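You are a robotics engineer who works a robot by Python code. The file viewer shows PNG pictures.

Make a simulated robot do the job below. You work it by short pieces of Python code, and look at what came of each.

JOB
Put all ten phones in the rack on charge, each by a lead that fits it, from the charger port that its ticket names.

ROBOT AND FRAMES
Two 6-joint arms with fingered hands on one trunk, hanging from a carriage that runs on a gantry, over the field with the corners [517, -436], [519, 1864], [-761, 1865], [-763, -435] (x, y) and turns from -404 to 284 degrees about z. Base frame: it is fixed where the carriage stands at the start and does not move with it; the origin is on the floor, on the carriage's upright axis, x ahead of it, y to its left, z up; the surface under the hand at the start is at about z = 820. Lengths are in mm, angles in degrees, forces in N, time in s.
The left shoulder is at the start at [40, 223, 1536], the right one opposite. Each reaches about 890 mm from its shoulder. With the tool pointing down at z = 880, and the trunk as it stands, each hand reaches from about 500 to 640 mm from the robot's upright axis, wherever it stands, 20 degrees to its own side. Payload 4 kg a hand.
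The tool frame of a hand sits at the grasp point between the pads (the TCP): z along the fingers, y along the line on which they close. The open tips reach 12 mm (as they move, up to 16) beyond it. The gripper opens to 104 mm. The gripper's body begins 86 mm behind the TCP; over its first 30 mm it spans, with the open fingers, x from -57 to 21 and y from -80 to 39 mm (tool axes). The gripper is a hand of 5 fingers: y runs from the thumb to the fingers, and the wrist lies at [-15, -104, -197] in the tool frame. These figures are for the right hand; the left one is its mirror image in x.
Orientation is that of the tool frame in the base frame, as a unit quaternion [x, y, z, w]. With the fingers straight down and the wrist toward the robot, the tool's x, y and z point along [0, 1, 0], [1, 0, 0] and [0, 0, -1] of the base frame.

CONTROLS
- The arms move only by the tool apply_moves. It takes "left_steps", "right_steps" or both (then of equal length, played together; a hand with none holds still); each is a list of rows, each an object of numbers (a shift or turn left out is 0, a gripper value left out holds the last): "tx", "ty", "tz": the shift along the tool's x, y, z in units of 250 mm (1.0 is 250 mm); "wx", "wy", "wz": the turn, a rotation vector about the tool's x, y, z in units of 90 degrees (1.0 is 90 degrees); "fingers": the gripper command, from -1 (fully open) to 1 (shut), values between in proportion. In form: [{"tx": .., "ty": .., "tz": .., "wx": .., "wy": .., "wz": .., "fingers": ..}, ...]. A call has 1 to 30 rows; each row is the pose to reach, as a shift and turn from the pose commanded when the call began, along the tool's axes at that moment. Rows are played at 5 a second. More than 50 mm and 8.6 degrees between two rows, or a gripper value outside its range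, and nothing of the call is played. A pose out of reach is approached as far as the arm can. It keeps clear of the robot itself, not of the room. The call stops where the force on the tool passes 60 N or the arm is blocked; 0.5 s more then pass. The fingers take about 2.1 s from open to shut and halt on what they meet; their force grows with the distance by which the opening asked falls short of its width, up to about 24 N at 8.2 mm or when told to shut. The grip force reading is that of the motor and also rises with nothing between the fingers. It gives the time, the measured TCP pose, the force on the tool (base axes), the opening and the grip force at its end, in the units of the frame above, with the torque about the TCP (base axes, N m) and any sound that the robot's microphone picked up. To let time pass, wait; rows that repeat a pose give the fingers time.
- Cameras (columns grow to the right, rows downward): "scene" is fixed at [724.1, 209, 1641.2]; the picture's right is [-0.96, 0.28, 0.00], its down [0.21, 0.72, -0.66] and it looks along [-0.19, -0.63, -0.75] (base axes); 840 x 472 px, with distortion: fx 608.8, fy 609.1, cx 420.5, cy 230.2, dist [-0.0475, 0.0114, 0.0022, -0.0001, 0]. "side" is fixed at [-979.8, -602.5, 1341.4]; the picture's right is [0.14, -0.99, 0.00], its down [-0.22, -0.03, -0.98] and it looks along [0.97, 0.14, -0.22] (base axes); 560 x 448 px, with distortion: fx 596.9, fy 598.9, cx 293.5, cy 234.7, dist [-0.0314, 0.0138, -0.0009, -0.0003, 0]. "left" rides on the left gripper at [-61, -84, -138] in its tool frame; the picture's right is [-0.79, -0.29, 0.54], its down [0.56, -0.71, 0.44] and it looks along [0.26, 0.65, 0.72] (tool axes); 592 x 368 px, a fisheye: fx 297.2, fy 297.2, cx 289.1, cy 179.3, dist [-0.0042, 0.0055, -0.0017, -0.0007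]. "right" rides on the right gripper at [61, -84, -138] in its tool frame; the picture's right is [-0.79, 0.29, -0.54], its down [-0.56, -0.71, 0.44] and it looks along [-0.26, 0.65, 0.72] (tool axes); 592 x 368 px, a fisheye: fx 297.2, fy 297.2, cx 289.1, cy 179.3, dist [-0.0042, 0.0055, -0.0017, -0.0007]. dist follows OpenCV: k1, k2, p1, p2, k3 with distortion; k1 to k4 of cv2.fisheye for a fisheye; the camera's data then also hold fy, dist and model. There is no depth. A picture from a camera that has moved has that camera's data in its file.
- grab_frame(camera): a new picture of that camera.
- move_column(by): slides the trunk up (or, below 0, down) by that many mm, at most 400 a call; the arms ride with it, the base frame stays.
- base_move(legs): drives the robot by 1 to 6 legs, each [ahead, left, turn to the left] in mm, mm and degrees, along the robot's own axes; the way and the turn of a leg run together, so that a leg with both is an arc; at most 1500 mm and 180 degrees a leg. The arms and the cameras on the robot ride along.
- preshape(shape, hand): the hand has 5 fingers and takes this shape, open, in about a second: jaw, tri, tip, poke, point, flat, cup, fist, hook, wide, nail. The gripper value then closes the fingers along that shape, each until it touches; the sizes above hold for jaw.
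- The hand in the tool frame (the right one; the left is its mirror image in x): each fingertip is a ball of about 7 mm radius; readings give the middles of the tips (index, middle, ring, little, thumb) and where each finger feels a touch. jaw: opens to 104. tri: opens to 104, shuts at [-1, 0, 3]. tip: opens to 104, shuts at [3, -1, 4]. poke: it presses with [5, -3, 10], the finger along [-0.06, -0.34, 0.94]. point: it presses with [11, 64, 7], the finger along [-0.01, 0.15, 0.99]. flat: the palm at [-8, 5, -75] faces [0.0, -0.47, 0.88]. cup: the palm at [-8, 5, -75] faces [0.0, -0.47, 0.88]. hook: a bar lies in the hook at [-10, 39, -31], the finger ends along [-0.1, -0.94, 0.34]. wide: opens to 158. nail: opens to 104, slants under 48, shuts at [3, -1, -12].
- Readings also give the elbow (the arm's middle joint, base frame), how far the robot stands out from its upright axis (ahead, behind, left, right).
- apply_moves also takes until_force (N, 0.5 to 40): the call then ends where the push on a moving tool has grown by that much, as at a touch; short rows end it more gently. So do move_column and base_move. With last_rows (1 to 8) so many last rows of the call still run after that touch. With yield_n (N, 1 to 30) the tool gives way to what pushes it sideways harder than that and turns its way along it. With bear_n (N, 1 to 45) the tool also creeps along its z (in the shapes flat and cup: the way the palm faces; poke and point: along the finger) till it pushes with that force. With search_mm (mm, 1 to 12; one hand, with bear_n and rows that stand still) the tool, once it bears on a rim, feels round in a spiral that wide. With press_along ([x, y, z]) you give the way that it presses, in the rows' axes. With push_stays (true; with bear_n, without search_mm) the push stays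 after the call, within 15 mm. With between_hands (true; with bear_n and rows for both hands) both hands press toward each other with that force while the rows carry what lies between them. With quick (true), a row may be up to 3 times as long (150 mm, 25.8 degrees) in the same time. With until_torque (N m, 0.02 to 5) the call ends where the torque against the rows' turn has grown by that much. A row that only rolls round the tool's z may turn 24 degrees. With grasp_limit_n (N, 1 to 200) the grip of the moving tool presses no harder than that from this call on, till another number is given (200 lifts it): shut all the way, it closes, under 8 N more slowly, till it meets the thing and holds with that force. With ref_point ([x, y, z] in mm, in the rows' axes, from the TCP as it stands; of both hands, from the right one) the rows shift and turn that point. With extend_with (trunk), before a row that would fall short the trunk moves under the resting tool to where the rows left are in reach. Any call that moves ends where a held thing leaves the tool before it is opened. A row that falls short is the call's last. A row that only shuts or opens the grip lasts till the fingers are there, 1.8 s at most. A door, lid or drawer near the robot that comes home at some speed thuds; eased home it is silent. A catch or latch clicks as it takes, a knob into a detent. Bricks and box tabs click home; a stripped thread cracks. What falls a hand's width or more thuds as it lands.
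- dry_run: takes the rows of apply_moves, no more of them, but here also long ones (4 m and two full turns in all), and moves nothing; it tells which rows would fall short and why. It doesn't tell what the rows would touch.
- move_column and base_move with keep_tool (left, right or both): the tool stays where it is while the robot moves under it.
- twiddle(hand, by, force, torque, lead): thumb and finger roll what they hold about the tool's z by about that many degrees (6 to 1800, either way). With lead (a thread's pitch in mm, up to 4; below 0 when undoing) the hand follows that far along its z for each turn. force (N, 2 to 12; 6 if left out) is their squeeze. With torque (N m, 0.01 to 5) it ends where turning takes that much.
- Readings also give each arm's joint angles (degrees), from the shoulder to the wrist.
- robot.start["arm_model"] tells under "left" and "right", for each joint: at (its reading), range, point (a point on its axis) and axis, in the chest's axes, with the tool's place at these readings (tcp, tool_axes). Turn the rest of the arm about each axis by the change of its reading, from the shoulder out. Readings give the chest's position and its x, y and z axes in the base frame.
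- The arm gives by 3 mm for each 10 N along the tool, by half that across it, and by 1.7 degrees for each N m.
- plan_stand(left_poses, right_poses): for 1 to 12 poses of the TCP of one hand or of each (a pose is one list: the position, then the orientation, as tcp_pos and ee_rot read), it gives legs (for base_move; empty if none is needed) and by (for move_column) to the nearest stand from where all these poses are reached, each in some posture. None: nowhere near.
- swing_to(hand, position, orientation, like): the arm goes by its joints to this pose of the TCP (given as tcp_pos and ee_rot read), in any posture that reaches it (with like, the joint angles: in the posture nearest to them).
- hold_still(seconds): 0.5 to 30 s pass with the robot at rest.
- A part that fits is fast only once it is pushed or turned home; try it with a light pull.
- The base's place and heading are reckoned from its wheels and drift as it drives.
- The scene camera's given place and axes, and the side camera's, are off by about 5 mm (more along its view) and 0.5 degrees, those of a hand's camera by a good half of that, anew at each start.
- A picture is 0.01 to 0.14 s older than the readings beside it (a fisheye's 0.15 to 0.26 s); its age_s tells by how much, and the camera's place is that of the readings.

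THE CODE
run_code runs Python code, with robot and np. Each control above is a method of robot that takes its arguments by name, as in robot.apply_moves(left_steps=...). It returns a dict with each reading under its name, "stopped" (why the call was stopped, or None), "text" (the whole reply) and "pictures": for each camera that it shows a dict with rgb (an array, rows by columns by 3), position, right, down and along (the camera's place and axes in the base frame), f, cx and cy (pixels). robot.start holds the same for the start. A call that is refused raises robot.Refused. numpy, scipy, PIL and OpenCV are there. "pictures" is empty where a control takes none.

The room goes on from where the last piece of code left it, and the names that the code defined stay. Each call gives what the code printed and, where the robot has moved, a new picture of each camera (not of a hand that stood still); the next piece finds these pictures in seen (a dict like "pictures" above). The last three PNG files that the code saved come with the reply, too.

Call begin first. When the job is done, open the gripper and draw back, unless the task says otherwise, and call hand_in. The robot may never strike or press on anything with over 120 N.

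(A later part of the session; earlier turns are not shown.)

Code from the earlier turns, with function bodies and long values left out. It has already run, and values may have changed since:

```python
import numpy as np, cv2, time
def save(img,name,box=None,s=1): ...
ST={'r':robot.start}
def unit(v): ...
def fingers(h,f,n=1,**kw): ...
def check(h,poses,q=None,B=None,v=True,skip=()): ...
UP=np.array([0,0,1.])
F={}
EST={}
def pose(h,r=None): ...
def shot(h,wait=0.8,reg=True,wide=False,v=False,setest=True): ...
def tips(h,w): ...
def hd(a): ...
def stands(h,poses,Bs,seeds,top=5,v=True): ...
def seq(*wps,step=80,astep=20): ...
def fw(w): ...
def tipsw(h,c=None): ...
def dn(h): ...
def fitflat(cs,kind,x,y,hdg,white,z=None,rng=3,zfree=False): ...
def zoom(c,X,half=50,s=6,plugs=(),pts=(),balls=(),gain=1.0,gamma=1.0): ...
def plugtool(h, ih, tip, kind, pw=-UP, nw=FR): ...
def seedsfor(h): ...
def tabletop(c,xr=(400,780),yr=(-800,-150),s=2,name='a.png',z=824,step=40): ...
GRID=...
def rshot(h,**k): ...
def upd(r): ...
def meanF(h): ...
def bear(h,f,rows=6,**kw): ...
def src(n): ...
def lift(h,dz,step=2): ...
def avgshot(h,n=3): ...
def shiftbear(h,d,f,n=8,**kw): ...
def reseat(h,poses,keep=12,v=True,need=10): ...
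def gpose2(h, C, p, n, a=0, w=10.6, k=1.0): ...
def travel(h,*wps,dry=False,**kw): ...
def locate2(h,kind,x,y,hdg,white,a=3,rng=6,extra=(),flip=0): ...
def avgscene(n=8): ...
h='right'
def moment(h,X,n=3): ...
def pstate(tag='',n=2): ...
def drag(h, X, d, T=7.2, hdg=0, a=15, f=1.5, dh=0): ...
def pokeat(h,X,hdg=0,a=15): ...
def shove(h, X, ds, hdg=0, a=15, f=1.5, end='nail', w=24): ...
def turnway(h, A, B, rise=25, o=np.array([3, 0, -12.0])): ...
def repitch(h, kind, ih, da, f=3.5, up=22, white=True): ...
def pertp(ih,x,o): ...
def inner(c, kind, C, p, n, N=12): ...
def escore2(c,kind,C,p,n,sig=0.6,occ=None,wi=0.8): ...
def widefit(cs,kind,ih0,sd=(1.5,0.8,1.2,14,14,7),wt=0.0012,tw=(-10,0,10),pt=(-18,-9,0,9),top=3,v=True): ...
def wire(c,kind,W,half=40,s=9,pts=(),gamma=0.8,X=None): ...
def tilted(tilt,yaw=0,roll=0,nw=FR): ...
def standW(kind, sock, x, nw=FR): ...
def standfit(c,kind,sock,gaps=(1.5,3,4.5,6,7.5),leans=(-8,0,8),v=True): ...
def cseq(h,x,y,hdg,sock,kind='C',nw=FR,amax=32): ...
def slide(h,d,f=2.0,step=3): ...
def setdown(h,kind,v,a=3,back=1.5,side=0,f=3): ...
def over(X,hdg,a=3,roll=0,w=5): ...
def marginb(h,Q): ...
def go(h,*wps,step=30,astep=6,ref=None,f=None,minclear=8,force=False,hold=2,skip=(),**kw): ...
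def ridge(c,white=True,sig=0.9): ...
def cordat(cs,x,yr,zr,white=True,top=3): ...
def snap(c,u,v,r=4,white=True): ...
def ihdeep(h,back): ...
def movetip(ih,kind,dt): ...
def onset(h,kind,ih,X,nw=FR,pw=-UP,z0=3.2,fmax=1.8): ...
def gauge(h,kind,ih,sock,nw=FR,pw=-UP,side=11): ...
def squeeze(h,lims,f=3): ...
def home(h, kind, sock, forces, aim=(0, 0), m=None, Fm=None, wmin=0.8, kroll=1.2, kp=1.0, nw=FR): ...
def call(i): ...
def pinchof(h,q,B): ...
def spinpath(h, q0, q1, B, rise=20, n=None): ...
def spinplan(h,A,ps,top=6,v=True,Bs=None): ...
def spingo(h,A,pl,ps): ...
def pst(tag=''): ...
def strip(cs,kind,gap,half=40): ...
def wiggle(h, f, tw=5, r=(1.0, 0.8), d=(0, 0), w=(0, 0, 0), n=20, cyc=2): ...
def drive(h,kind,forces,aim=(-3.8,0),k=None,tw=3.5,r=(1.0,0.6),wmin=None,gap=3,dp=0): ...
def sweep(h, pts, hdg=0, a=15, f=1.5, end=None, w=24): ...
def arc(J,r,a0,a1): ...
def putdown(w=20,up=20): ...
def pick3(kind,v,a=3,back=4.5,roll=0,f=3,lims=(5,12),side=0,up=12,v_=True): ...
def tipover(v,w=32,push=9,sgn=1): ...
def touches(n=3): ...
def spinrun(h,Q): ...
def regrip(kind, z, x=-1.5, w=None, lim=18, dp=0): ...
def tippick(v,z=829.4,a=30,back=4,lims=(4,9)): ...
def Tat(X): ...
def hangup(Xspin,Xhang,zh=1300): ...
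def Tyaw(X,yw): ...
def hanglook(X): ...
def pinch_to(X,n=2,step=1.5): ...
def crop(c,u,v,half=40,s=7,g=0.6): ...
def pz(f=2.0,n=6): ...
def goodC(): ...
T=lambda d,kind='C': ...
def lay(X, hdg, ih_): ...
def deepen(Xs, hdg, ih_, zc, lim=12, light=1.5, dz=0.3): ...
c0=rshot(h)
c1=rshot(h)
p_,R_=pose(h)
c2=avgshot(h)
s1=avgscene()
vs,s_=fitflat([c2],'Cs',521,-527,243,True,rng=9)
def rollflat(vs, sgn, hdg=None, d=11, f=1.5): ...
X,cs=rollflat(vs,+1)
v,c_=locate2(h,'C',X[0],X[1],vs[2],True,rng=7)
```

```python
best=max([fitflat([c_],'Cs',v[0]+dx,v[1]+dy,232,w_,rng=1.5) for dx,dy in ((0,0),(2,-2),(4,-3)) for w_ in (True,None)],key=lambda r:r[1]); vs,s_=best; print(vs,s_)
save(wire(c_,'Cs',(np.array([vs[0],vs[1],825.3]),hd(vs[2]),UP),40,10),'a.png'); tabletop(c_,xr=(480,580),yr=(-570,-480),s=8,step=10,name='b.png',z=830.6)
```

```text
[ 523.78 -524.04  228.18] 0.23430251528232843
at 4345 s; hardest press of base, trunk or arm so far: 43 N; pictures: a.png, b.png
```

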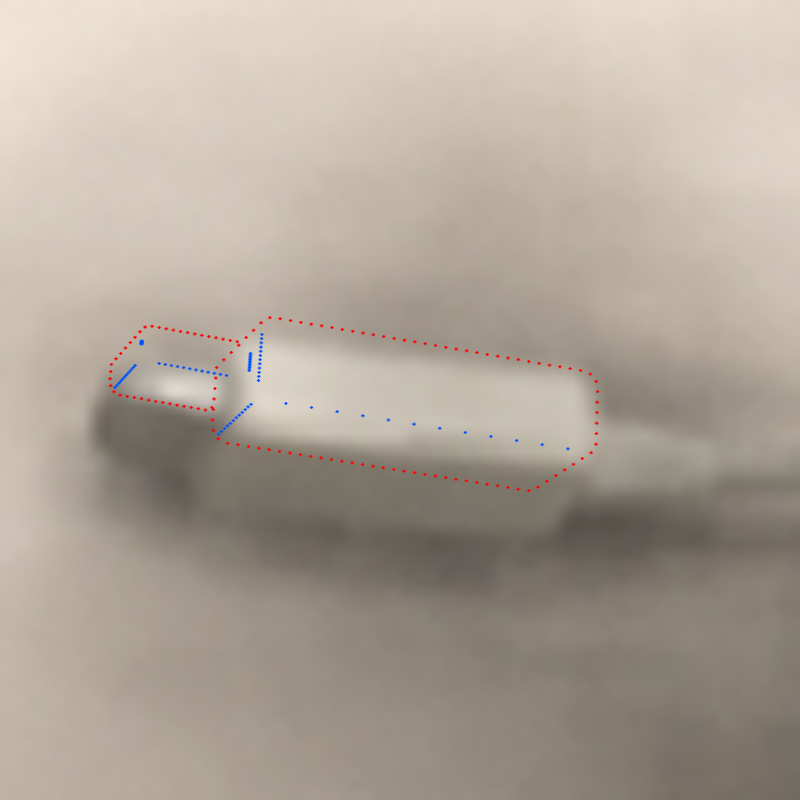

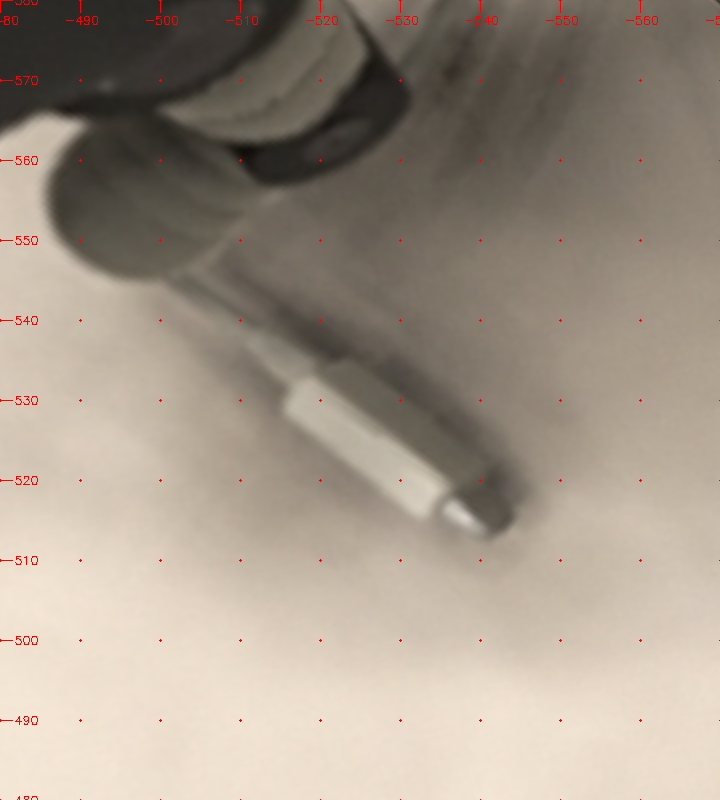

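```python
side=-np.cross(UP,hd(232)); vs=np.array([524.3+1.8*side[0],-526+1.8*side[1],232])
X,cs=rollflat(vs,+1,d=10,f=2.0)
v,c_=locate2(h,'C',X[0],X[1],vs[2],True,rng=7)
save(np.hstack([zoom(k,X+[0,0,828],50,5) for k in cs]+[wire(c_,'C',c_['W'][1:],50,5)]),'a.png')
```

```text
[[523.4, -525.9, 840.3], [560.2, -555.3, 840.8]] [[2.5, 18.5, -5.2], None, None, None, None]
[[515.3, -518.8, 834.0], [552.2, -548.1, 834.5]] [[3.3, 18.3, -4.9], None, None, None, None]
flat [ 522.68 -522.1   238.55] 0.211 n 0
at 4364 s; hardest press of base, trunk or arm so far: 43 N; pictures: scene, right, side, a.png
```

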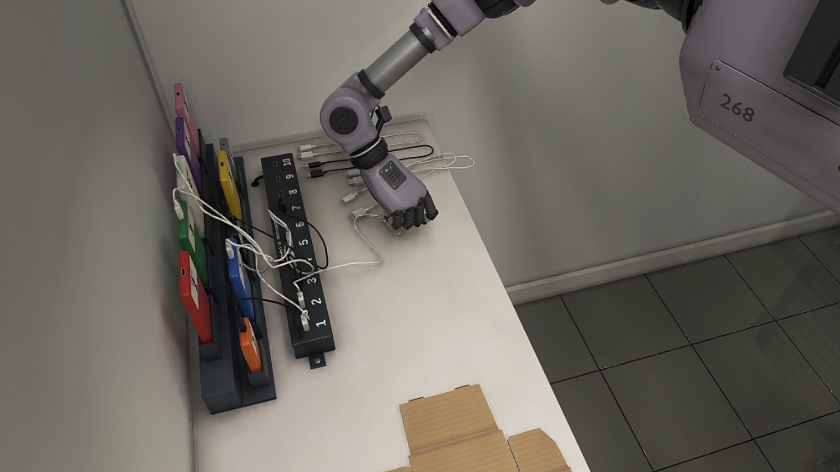

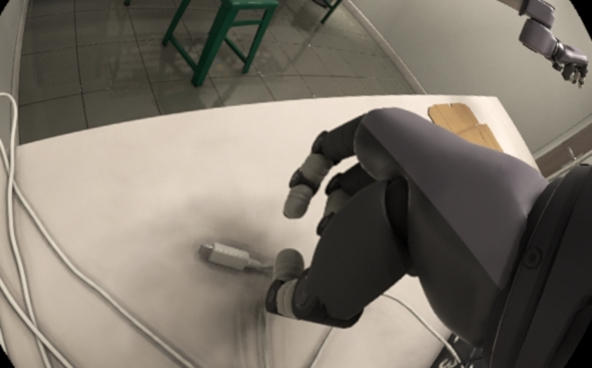

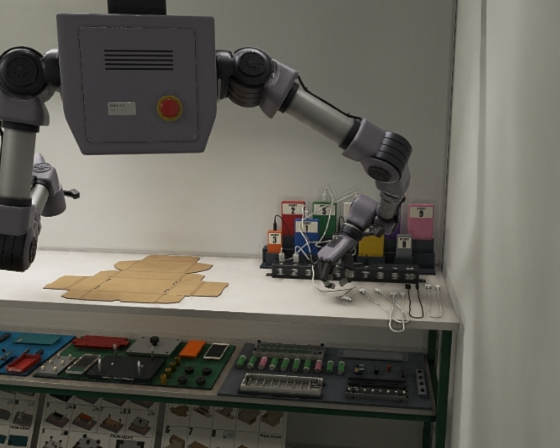

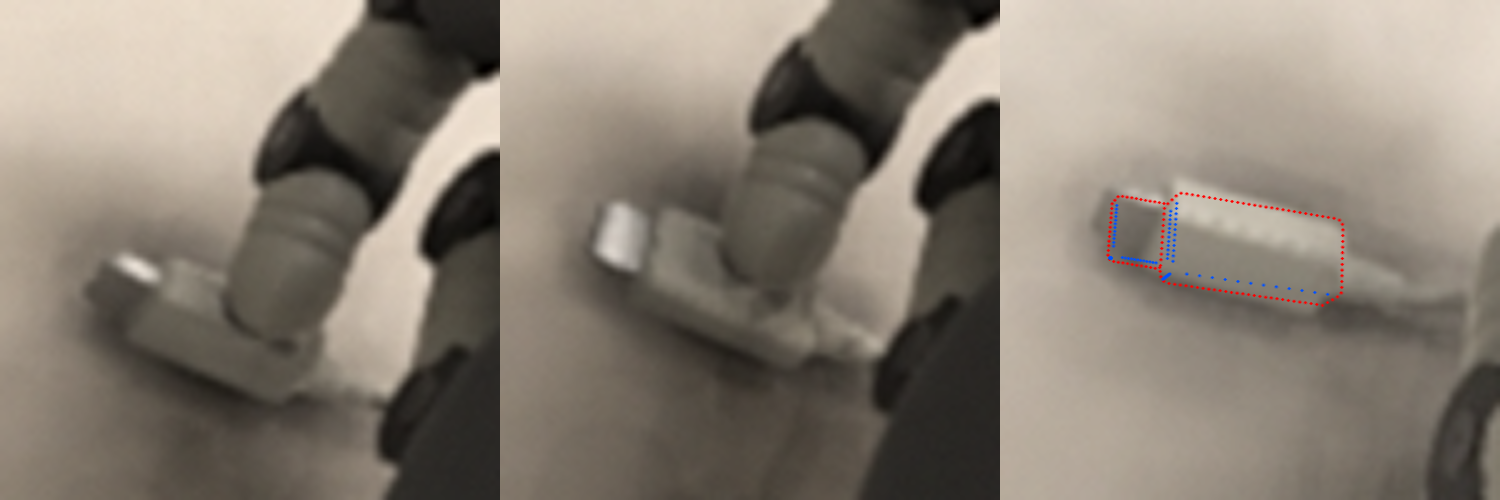

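```python
X=np.array([v[0],v[1],828.0])-1*hd(v[2]); g=gpose2(h,X,hd(v[2]),UP,3,6)
go(h,(g[0]+[0,0,20],g[1]),minclear=-2); c=shot(h); go(h,(g[0]+[0,0,5],g[1]),step=3,minclear=-5,until_force=4); bear(h,1.5,10); c1=rshot(h); print(np.round(c1['tips'],1).tolist())
upd(robot.apply_moves(**{h+'_steps':[{'fingers':1.0}]*6},grasp_limit_n=6)); EST[h]=None; lift(h,14,4); c2=rshot(h); print(*touches(2))
save(np.hstack([zoom(k,np.mean(k['tips'],0),45,6) for k in (c1,c2)]),'a.png')
ps=seq(pose(h),over((470,-570,850),222),over((420,-610,860),220),over((400,-625,860),220)); print(check(h,ps))
```

```text
[[507.3, -513.2, 829.6], [534.1, -535.5, 830.0]]
[  5.    1.  -12.8] [  2.2  -4.8 -13.2] 3.8 [[6.6, 5.8, -11.9], [0.4, -11.0, -14.0]]
{'n': 4, 'bad': (2, 144), 'margin': 0, 'jump': 36, 'clear': (23.7, 'table', 10, 0), 'q': array([-66.,  90.,   0.,  84.,   1.,  41.,  -3.])}
{'n': 4, 'bad': (2, 144), 'margin': 0, 'jump': 36, 'clear': (23.7, 'table', 10, 0), 'q': array([-66.,  90.,   0.,  84.,   1.,  41.,  -3.])}
at 4376 s; hardest press of base, trunk or arm so far: 43 N; pictures: scene, right, side, a.png
```

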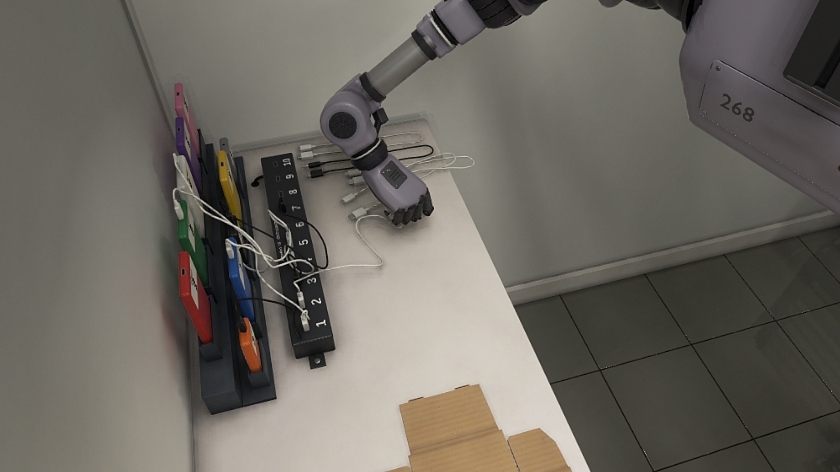

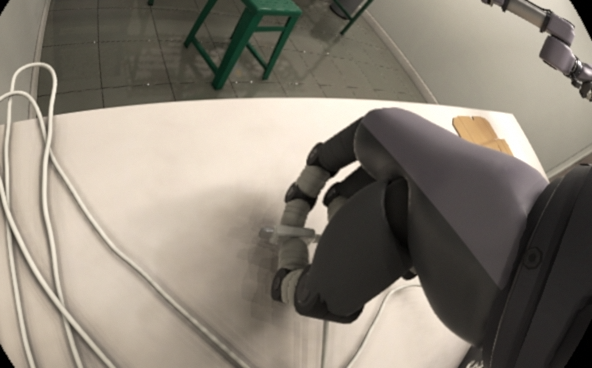

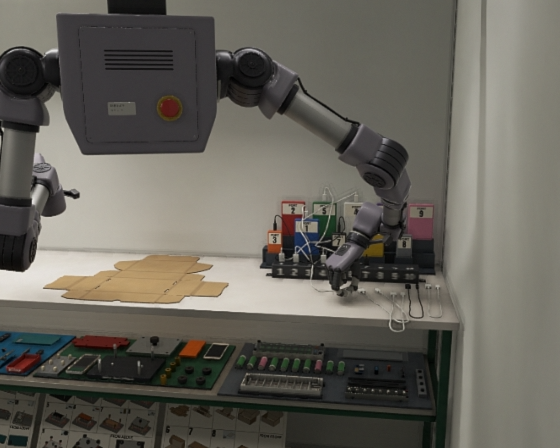

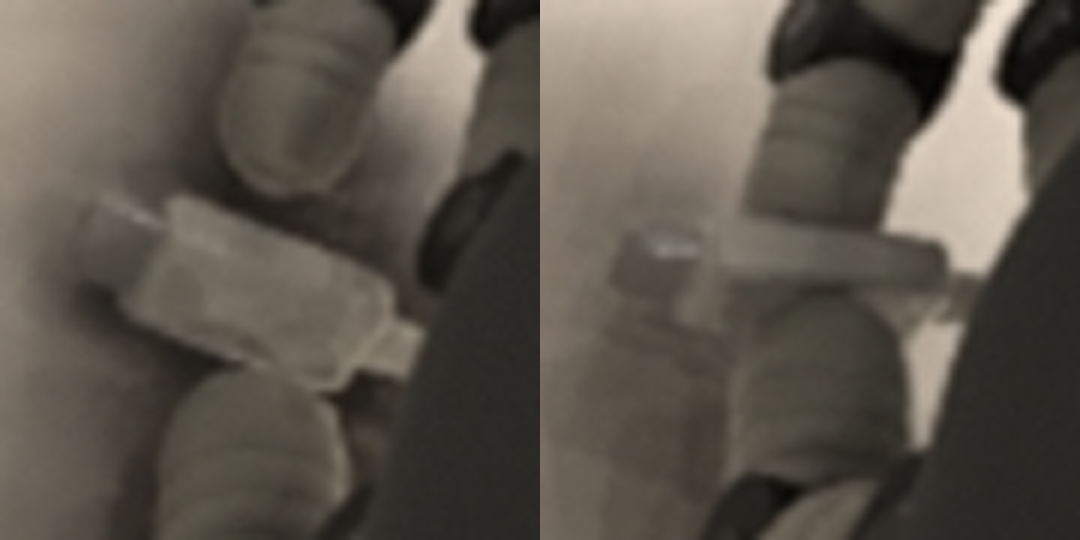

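```python
P2=F['p2']['X']; at=lambda d,z,hdg=203,roll=0: over((*(P2+d*hd(hdg))[:2],z),hdg,roll=roll)
ps=seq(at(300,850),at(440,880),at(320,835),at(320,838,roll=35))
go(h,over((505,-505,850),220),minclear=-3); reseat(h,ps,keep=15,need=14); go(h,at(300,852),at(350,865),step=12,minclear=-3)
r=go(h,at(440,880),step=5,minclear=-3,until_force=1.8); c1=rshot(h); m=np.mean(c1['tips'],0); print(np.round(m),np.linalg.norm((m-P2)[:2]),meanF(h),*touches(2))
s1=avgscene(); save(np.hstack([zoom(c1,m,45,8),zoom(s1,np.array([580,-440,860.]),120,3)]),'a.png')
```

```text
reseat 27 [ 200.  -70. 1490.    0.] way 25 [  14   33   31 -123   87   29] [ -21   34   80 -137   54   74]
[ 337. -537.  880.] 439.4896845610244 [ 0.26  0.16 -0.31] [  5.2   2.2 -12.8] [  2.2  -4.8 -12.8] 2.2 [[6.1, 5.5, -12.0], [0.4, -9.8, -14.5]]
at 4392 s; hardest press of base, trunk or arm so far: 43 N; pictures: scene, right, left, side, a.png
```

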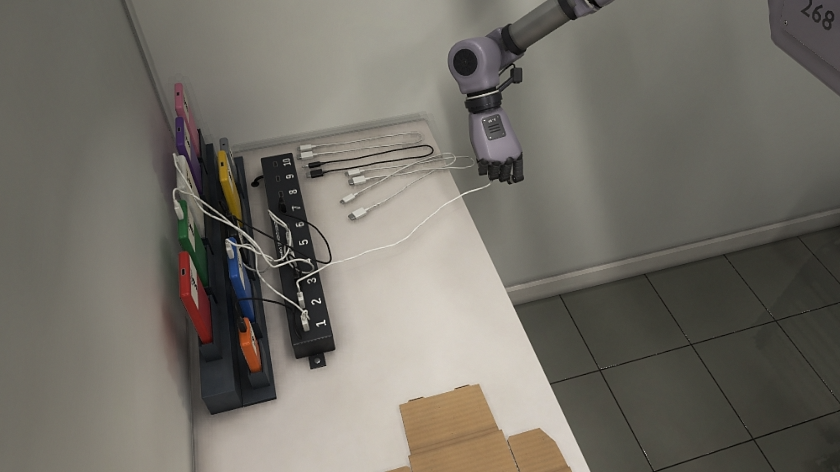

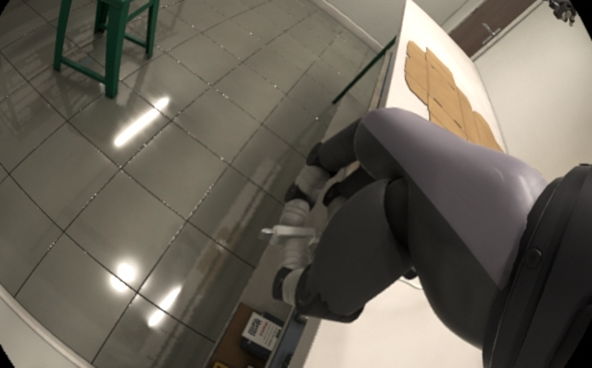

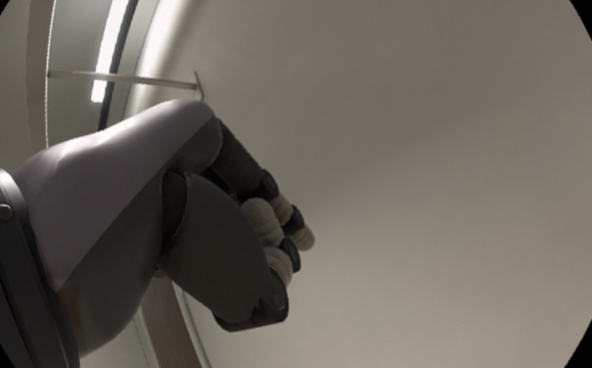

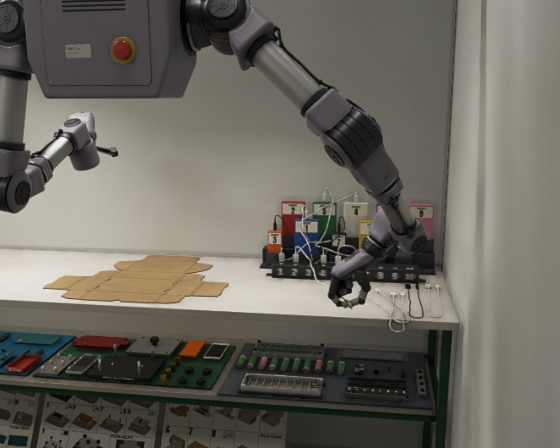

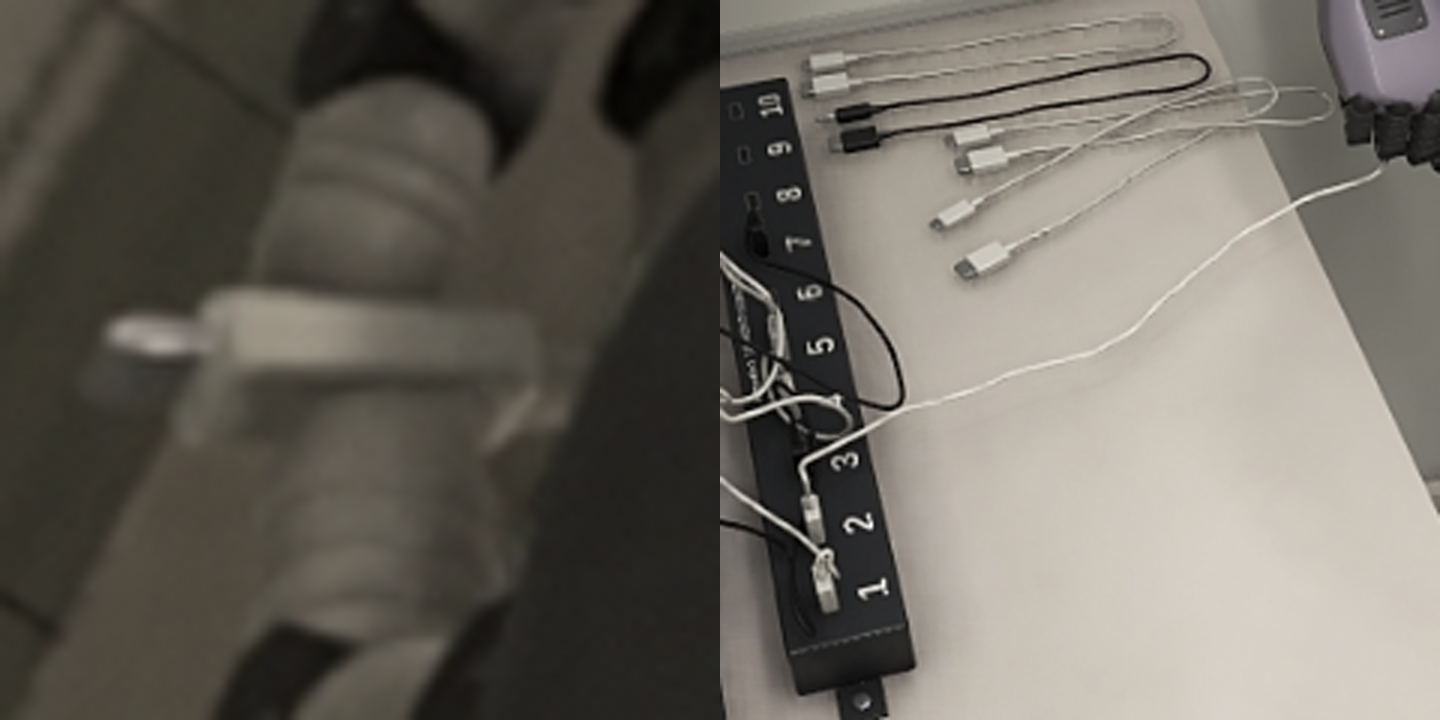

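```python
for d_ in (450,458,466,474,482,490):
    r=go(h,at(d_,884),step=2,minclear=-3,until_force=1.5); upd(robot.hold_still(seconds=0.6)); Fm=meanF(h); print(d_,Fm)
    if r['stopped'] or np.linalg.norm(Fm[:2])>1.2: break
upd(robot.hold_still(seconds=3)); c1=rshot(h); m=np.mean(c1['tips'],0); print(np.round(m),np.linalg.norm((m-P2)[:2]),meanF(h),*touches(2))
s1=avgscene(); save(np.hstack([zoom(c1,m,45,8),zoom(s1,np.array([580,-440,860.]),120,3)]),'a.png')
```

```text
450 [0.33 0.22 0.39]
458 [ 0.3  -0.22 -0.2 ]
466 [ 0.27  0.18 -0.22]
474 [ 0.26 -0.04 -0.06]
482 [ 1.09  0.76 -0.05]
[ 296. -554.  885.] 482.835621006391 [1.04 0.87 0.02] [  4.8   1.  -12.8] [  1.9  -5.1 -13.2] 2.1 [[6.1, 5.5, -12.0], [-0.4, -11.4, -14.4]]
at 4408 s; hardest press of base, trunk or arm so far: 43 N; pictures: scene, right, side, a.png
```

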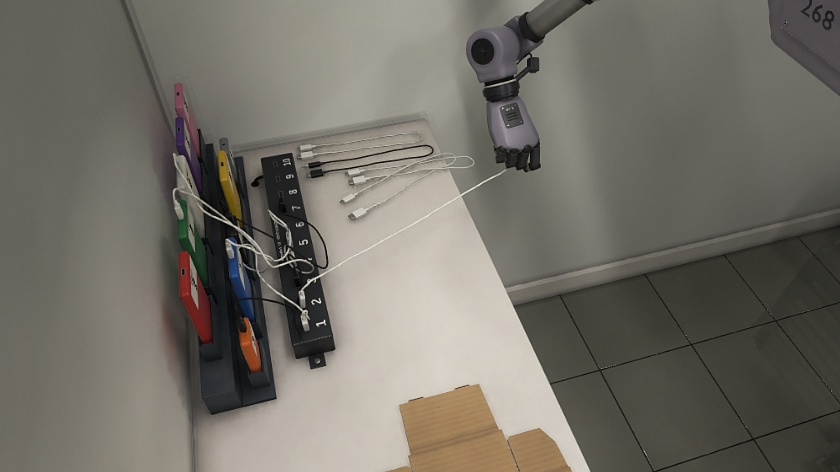

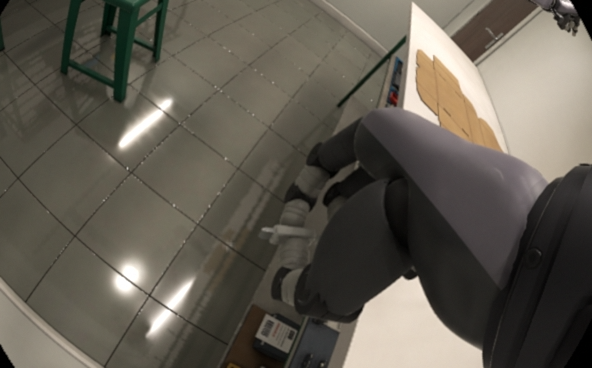

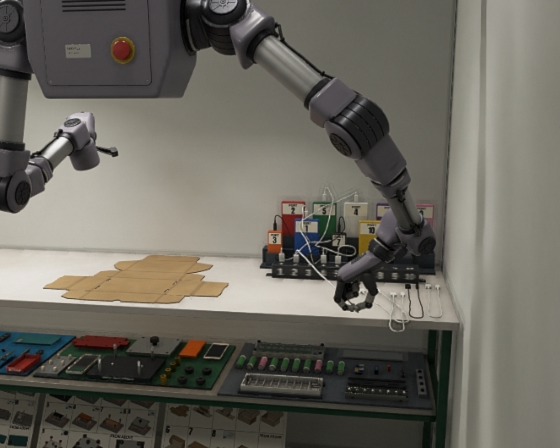

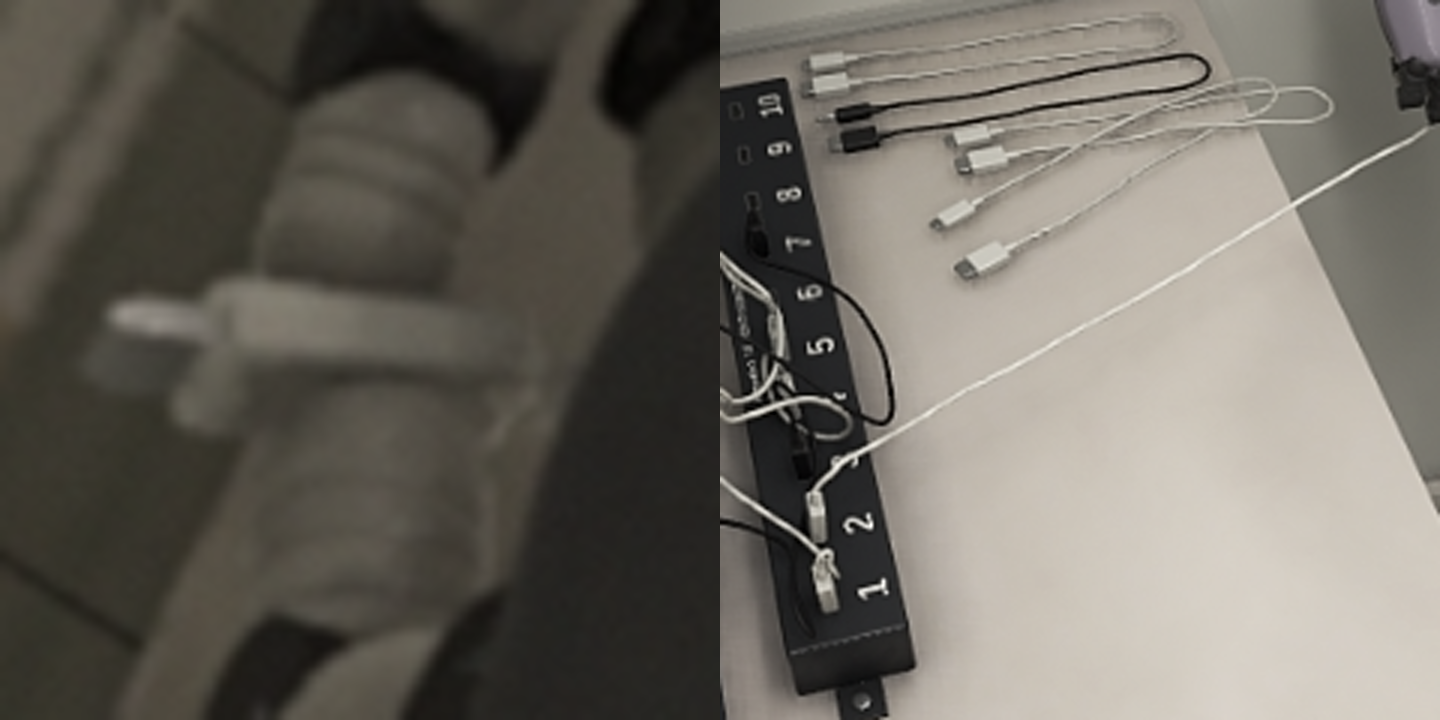

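```python
ws=[at(450,875),over((320,-400,865),185),over((430,-300,850),180),over((470,-310,845),200),over((478,-380,842),230),over((485,-470,840),245),over((487,-485,840),245,roll=35)]
st=travel(h,*ws,dry=True)
```

```text
stand None poses 16 score 21 [ -15   33   75 -134   61   28]
at 4408 s; hardest press of base, trunk or arm so far: 43 N; pictures: none, as the robot has not moved
```

```python
go(h,*ws,step=14,astep=5,minclear=-4); bear(h,1.0,10); c1=rshot(h); print(np.round(c1['tips'],1).tolist())
if c1['tips'][0][2]<832:
    upd(robot.apply_moves(**{h+'_steps':[{'fingers':fw(w_)} for w_ in (8,8,8,14,14,20,20,20)]})); EST[h]=None; c2=rshot(h); lift(h,22,4)
    go(h,over((497,-464,866),245),minclear=-2); c_=avgshot(h); s1=avgscene(); v,s_=fitflat([c_],'C',487,-485,240,True,rng=9); print(v,s_)
    save(np.hstack([zoom(c2,np.mean(c2['tips'],0),50,6),wire(c_,'C',(np.array([v[0],v[1],822.9]),hd(v[2]),UP),60,5),zoom(s1,np.array([580,-400,830.]),100,3)]),'a.png')
```

```text
[[482.1, -483.8, 834.0], [494.0, -488.8, 845.8]]
at 4422 s; hardest press of base, trunk or arm so far: 43 N; pictures: scene, right, side
```

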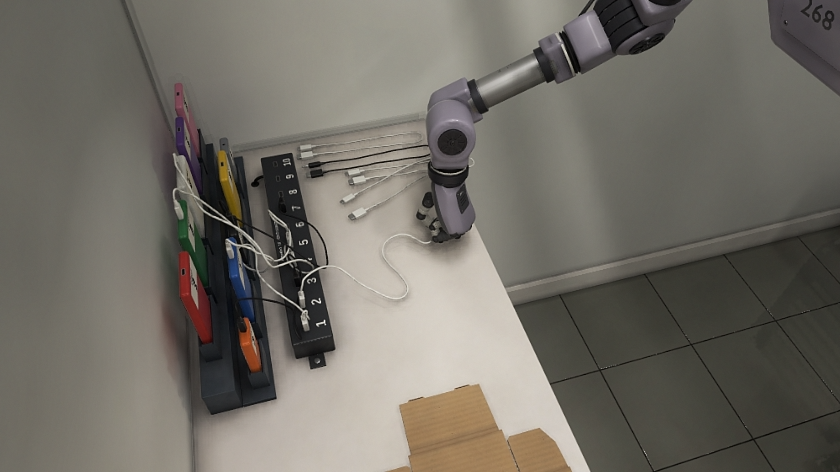

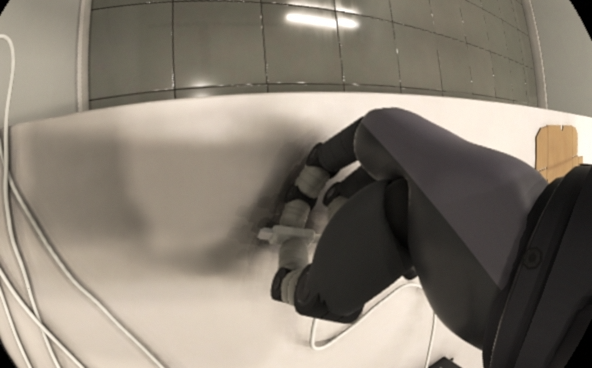

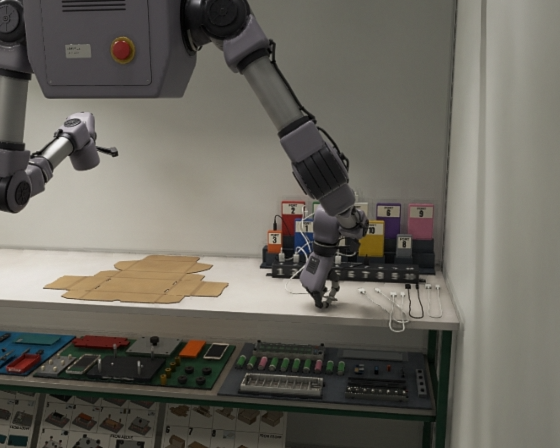

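```python
lift(h,3,2); go(h,over((480,-505,838),248,roll=15),step=8,minclear=-6); bear(h,1.0,14); c1=rshot(h); print(np.round(c1['tips'],1).tolist())
if c1['tips'][0][2]<832:
    upd(robot.apply_moves(**{h+'_steps':[{'fingers':fw(w_)} for w_ in (8,8,8,14,14,20,20,20)]},bear_n=1.0,press_along=dn(h))); EST[h]=None; c2=rshot(h); lift(h,22,4)
    go(h,over((490,-484,866),245),minclear=-2); c_=avgshot(h); s1=avgscene(); v,s_=fitflat([c_],'C',480,-505,240,True,rng=9); print(v,s_)
    save(np.hstack([zoom(c2,np.mean(c2['tips'],0),50,6),wire(c_,'C',(np.array([v[0],v[1],822.9]),hd(v[2]),UP),60,5),zoom(s1,np.array([580,-400,830.]),100,3)]),'a.png')
```

```text
[[472.7, -502.8, 830.5], [487.8, -508.5, 837.2]]
[ 469.32 -514.21  261.07] 0.18379815018397525
at 4436 s; hardest press of base, trunk or arm so far: 43 N; pictures: scene, right, side, a.png
```

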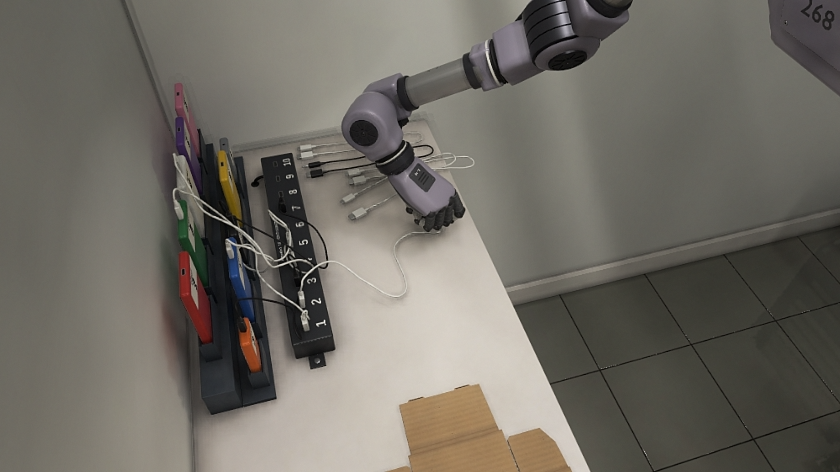

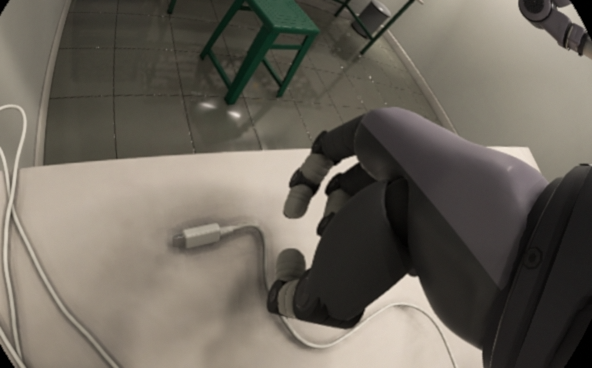

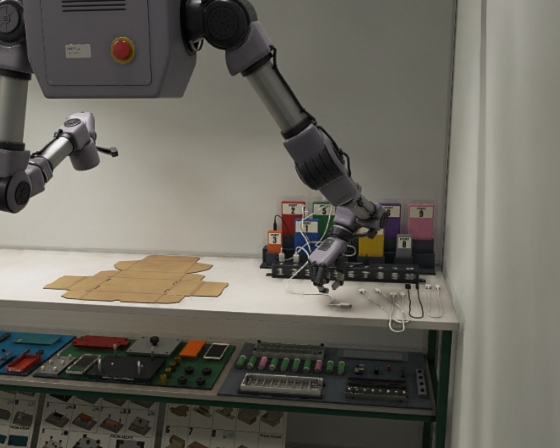

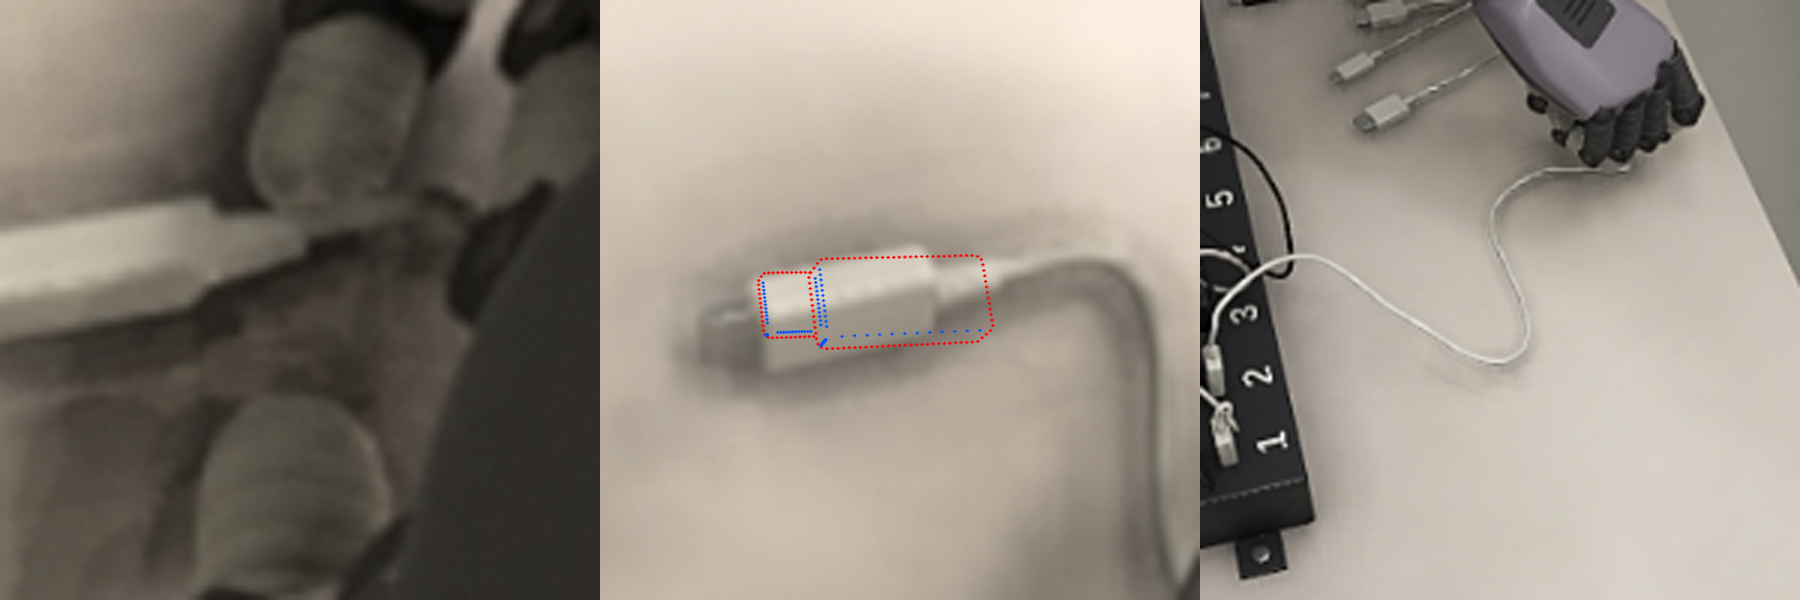

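```python
v,c_=locate2(h,'C',468,-522,262,True,rng=5); tabletop(c_,xr=(400,520),yr=(-580,-460),s=6,step=10,name='b.png',z=826)
ihS=(np.array([2.0,-2.0,-12.5]),unit([0.95,-0.32,0.0]),unit([0.0,0,-1.0]))
Hh=lambda X,tilt=0,yaw=0: plugtool(h,ihS,np.array(X,float)+tilted(tilt,yaw)[0]*18.25,'C',*tilted(tilt,yaw))
ps=seq(Hh((370,-450,850),40),Hh((398,-450,785),10),Hh((350,-450,785),10),Hh((398,-450,770),0),Hh((380,-450,900),10))
out=stands(h,ps,GRID[h],seedsfor(h),top=4); print(src('clearance')); print(src('sdist') if 'sdist' in globals() else '')
```

```text
flat [ 468.46 -520.    272.1 ] 0.222 n 0
32 [ -50. -170. 1340.   10.] margin 32 clear 128 q5 24 [-32  32  93 -47  24  15] [-32  24  93 -15  39 -36]
32 [ -50. -170. 1340.   10.] margin 32 clear 128 q5 24 [-32  32  93 -47  24  15] [-32  24  93 -15  39 -36]
32 [ -50. -170. 1340.   10.] margin 32 clear 128 q5 24 [-32  32  93 -47  24  15] [-32  24  93 -15  39 -36]
28 [  50. -120. 1340.    0.] margin 28 clear 173 q5 33 [-38  35  95 -44  33   9] [-37  27  92 -20  49 -32]
#204 def clearance(h,p,R,q=None,B=None,skip=()):
    best=_clear0(h,p,R,q,B,skip)
    if OTH.get(h) is not None and 'hand' not in skip:
        C,r=spheres(h,p,R,q,B); Co,ro=OTH[h]; d=np.linalg.norm(C[:,None]-Co[None],axis=2)-r[:,None]-ro[None]; i,j=np.unravel_index(d.argmin(),d.shape)
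        if d[i,j]<best[0]: best=(round(float(d[i,j]),1),'hand%d'%j,int(i))
    return best
at 4438 s; hardest press of base, trunk or arm so far: 43 N; pictures: scene, right, side, b.png
```

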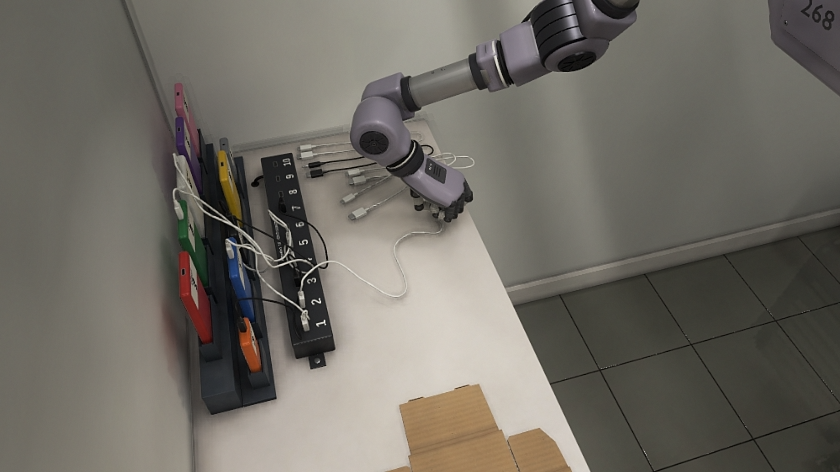

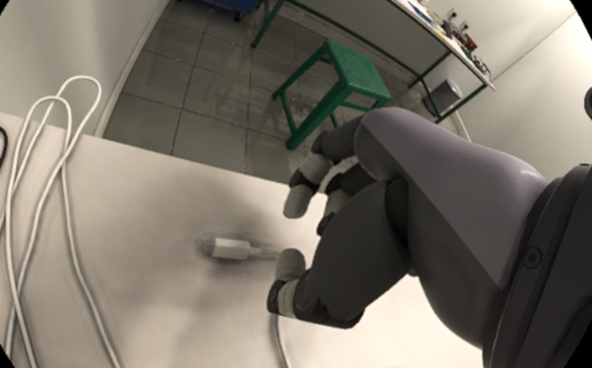

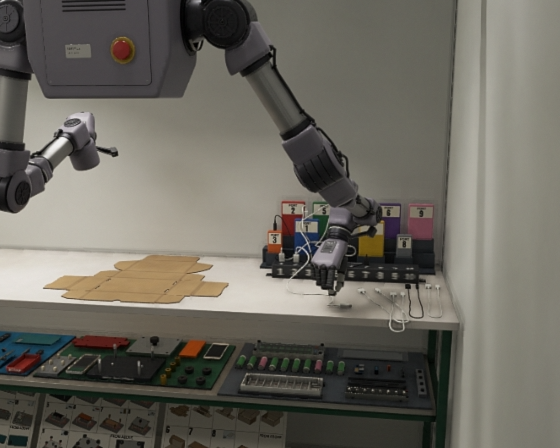

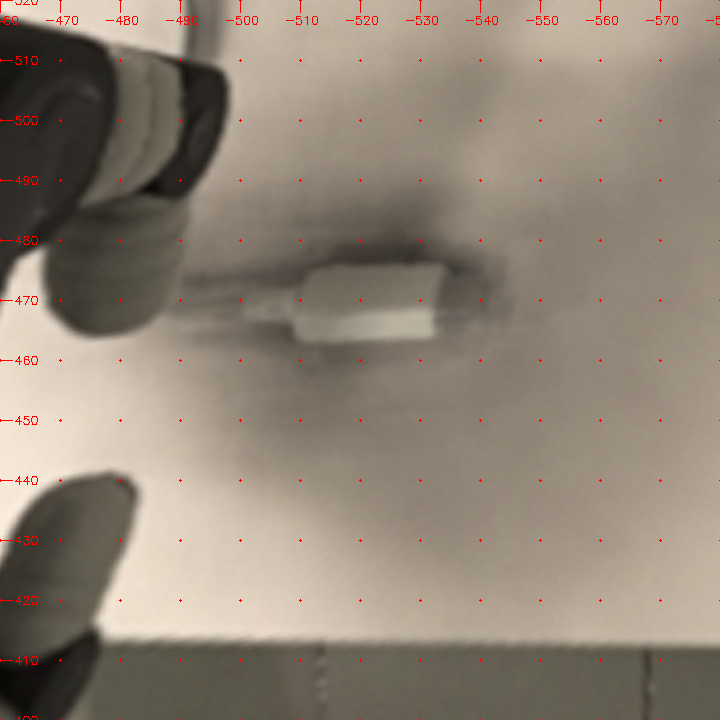

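```python
print(src('_clear0'))
X=np.array([469.5,-521.0,828.0]); g=gpose2(h,X,hd(270),UP,3,6)
go(h,(g[0]+[0,0,20],g[1]),minclear=-2); c=shot(h); go(h,(g[0]+[0,0,5],g[1]),step=3,minclear=-5,until_force=4); bear(h,1.5,10); c1=rshot(h); print(np.round(c1['tips'],1).tolist())
upd(robot.apply_moves(**{h+'_steps':[{'fingers':1.0}]*6},grasp_limit_n=6)); EST[h]=None; lift(h,14,4); c2=rshot(h); print(*touches(2))
save(np.hstack([zoom(k,np.mean(k['tips'],0),45,6) for k in (c1,c2)]),'a.png')
ws=[over((440,-490,850),230),over((385,-455,850),185),Hh((365,-450,850),45),Hh((370,-450,830),20),Hh((385,-450,795),10)]
st=travel(h,*ws,dry=True)
```

```text
None
[[453.2, -520.7, 825.6], [489.4, -524.5, 829.0]]
[  4.8   1.1 -12.6] [  1.8  -5.9 -12.9] 3.5 [[5.9, 6.6, -11.3], [-0.2, -10.8, -14.2]]
  stand [   0. -220. 1440.   30.] poses 13 score 17 [-17   9  28  -2  82 -60]
at 4450 s; hardest press of base, trunk or arm so far: 43 N; pictures: scene, right, side, a.png
```

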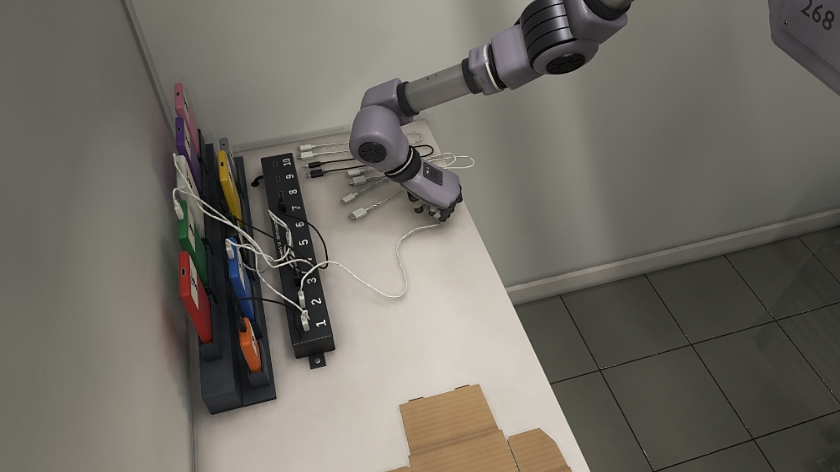

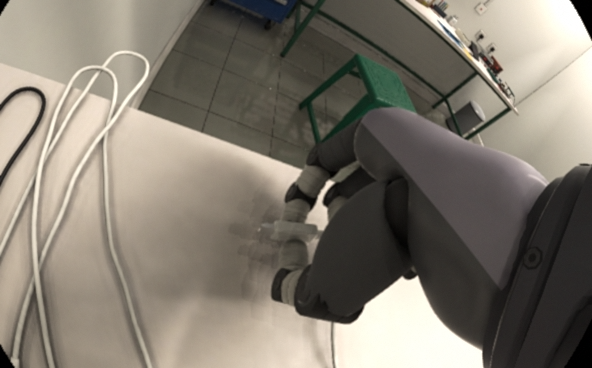

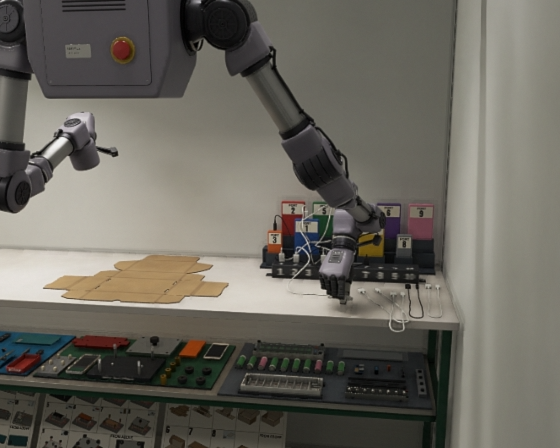

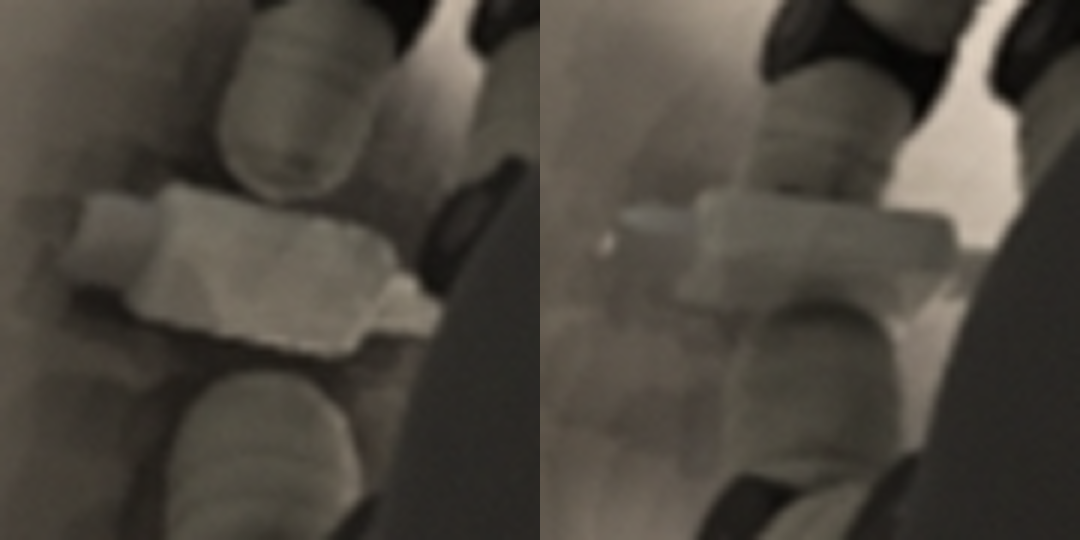

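```python
travel(h,over((440,-490,850),230),over((385,-455,852),185),step=15,minclear=-3)
travel(h,Hh((365,-450,850),45),Hh((365,-450,835),20),step=15,minclear=3)
ps=seq(Hh((365,-450,835),20),Hh((398,-450,785),10),Hh((350,-450,785),10),Hh((398,-450,770),0),Hh((380,-450,900),10)); reseat(h,ps,keep=26,need=22); EST[h]=None
go(h,Hh((368,-450,800),10),step=10,minclear=3); c1=rshot(h,wide=True); print(c1['n'],*touches(2)); sd_=shot('side',wait=0); s1=avgscene()
save(np.hstack([zoom(c1,np.mean(c1['tips'],0),110,3),zoom(s1,np.array([420,-450,820.]),55,6)]),'a.png')
```

```text
stand None poses 6 score 19 [-25  37  66 -91  62  61]
  stand [ 150.  -20. 1440.    0.] poses 6 score 28 [-21  25  34 -25  85 -38]
reseat 29 [  50. -120. 1340.    0.] way 29 [-34  25  83 -28  49 -25] [-37  27  92 -20  49 -32]
0 [  4.    0.1 -11.8] [  2.4  -5.2 -12.6] 1.4 [[6.2, 5.3, -12.2], [-1.2, -11.4, -12.8]]
at 4471 s; hardest press of base, trunk or arm so far: 43 N; pictures: scene, right, left, side, a.png
```

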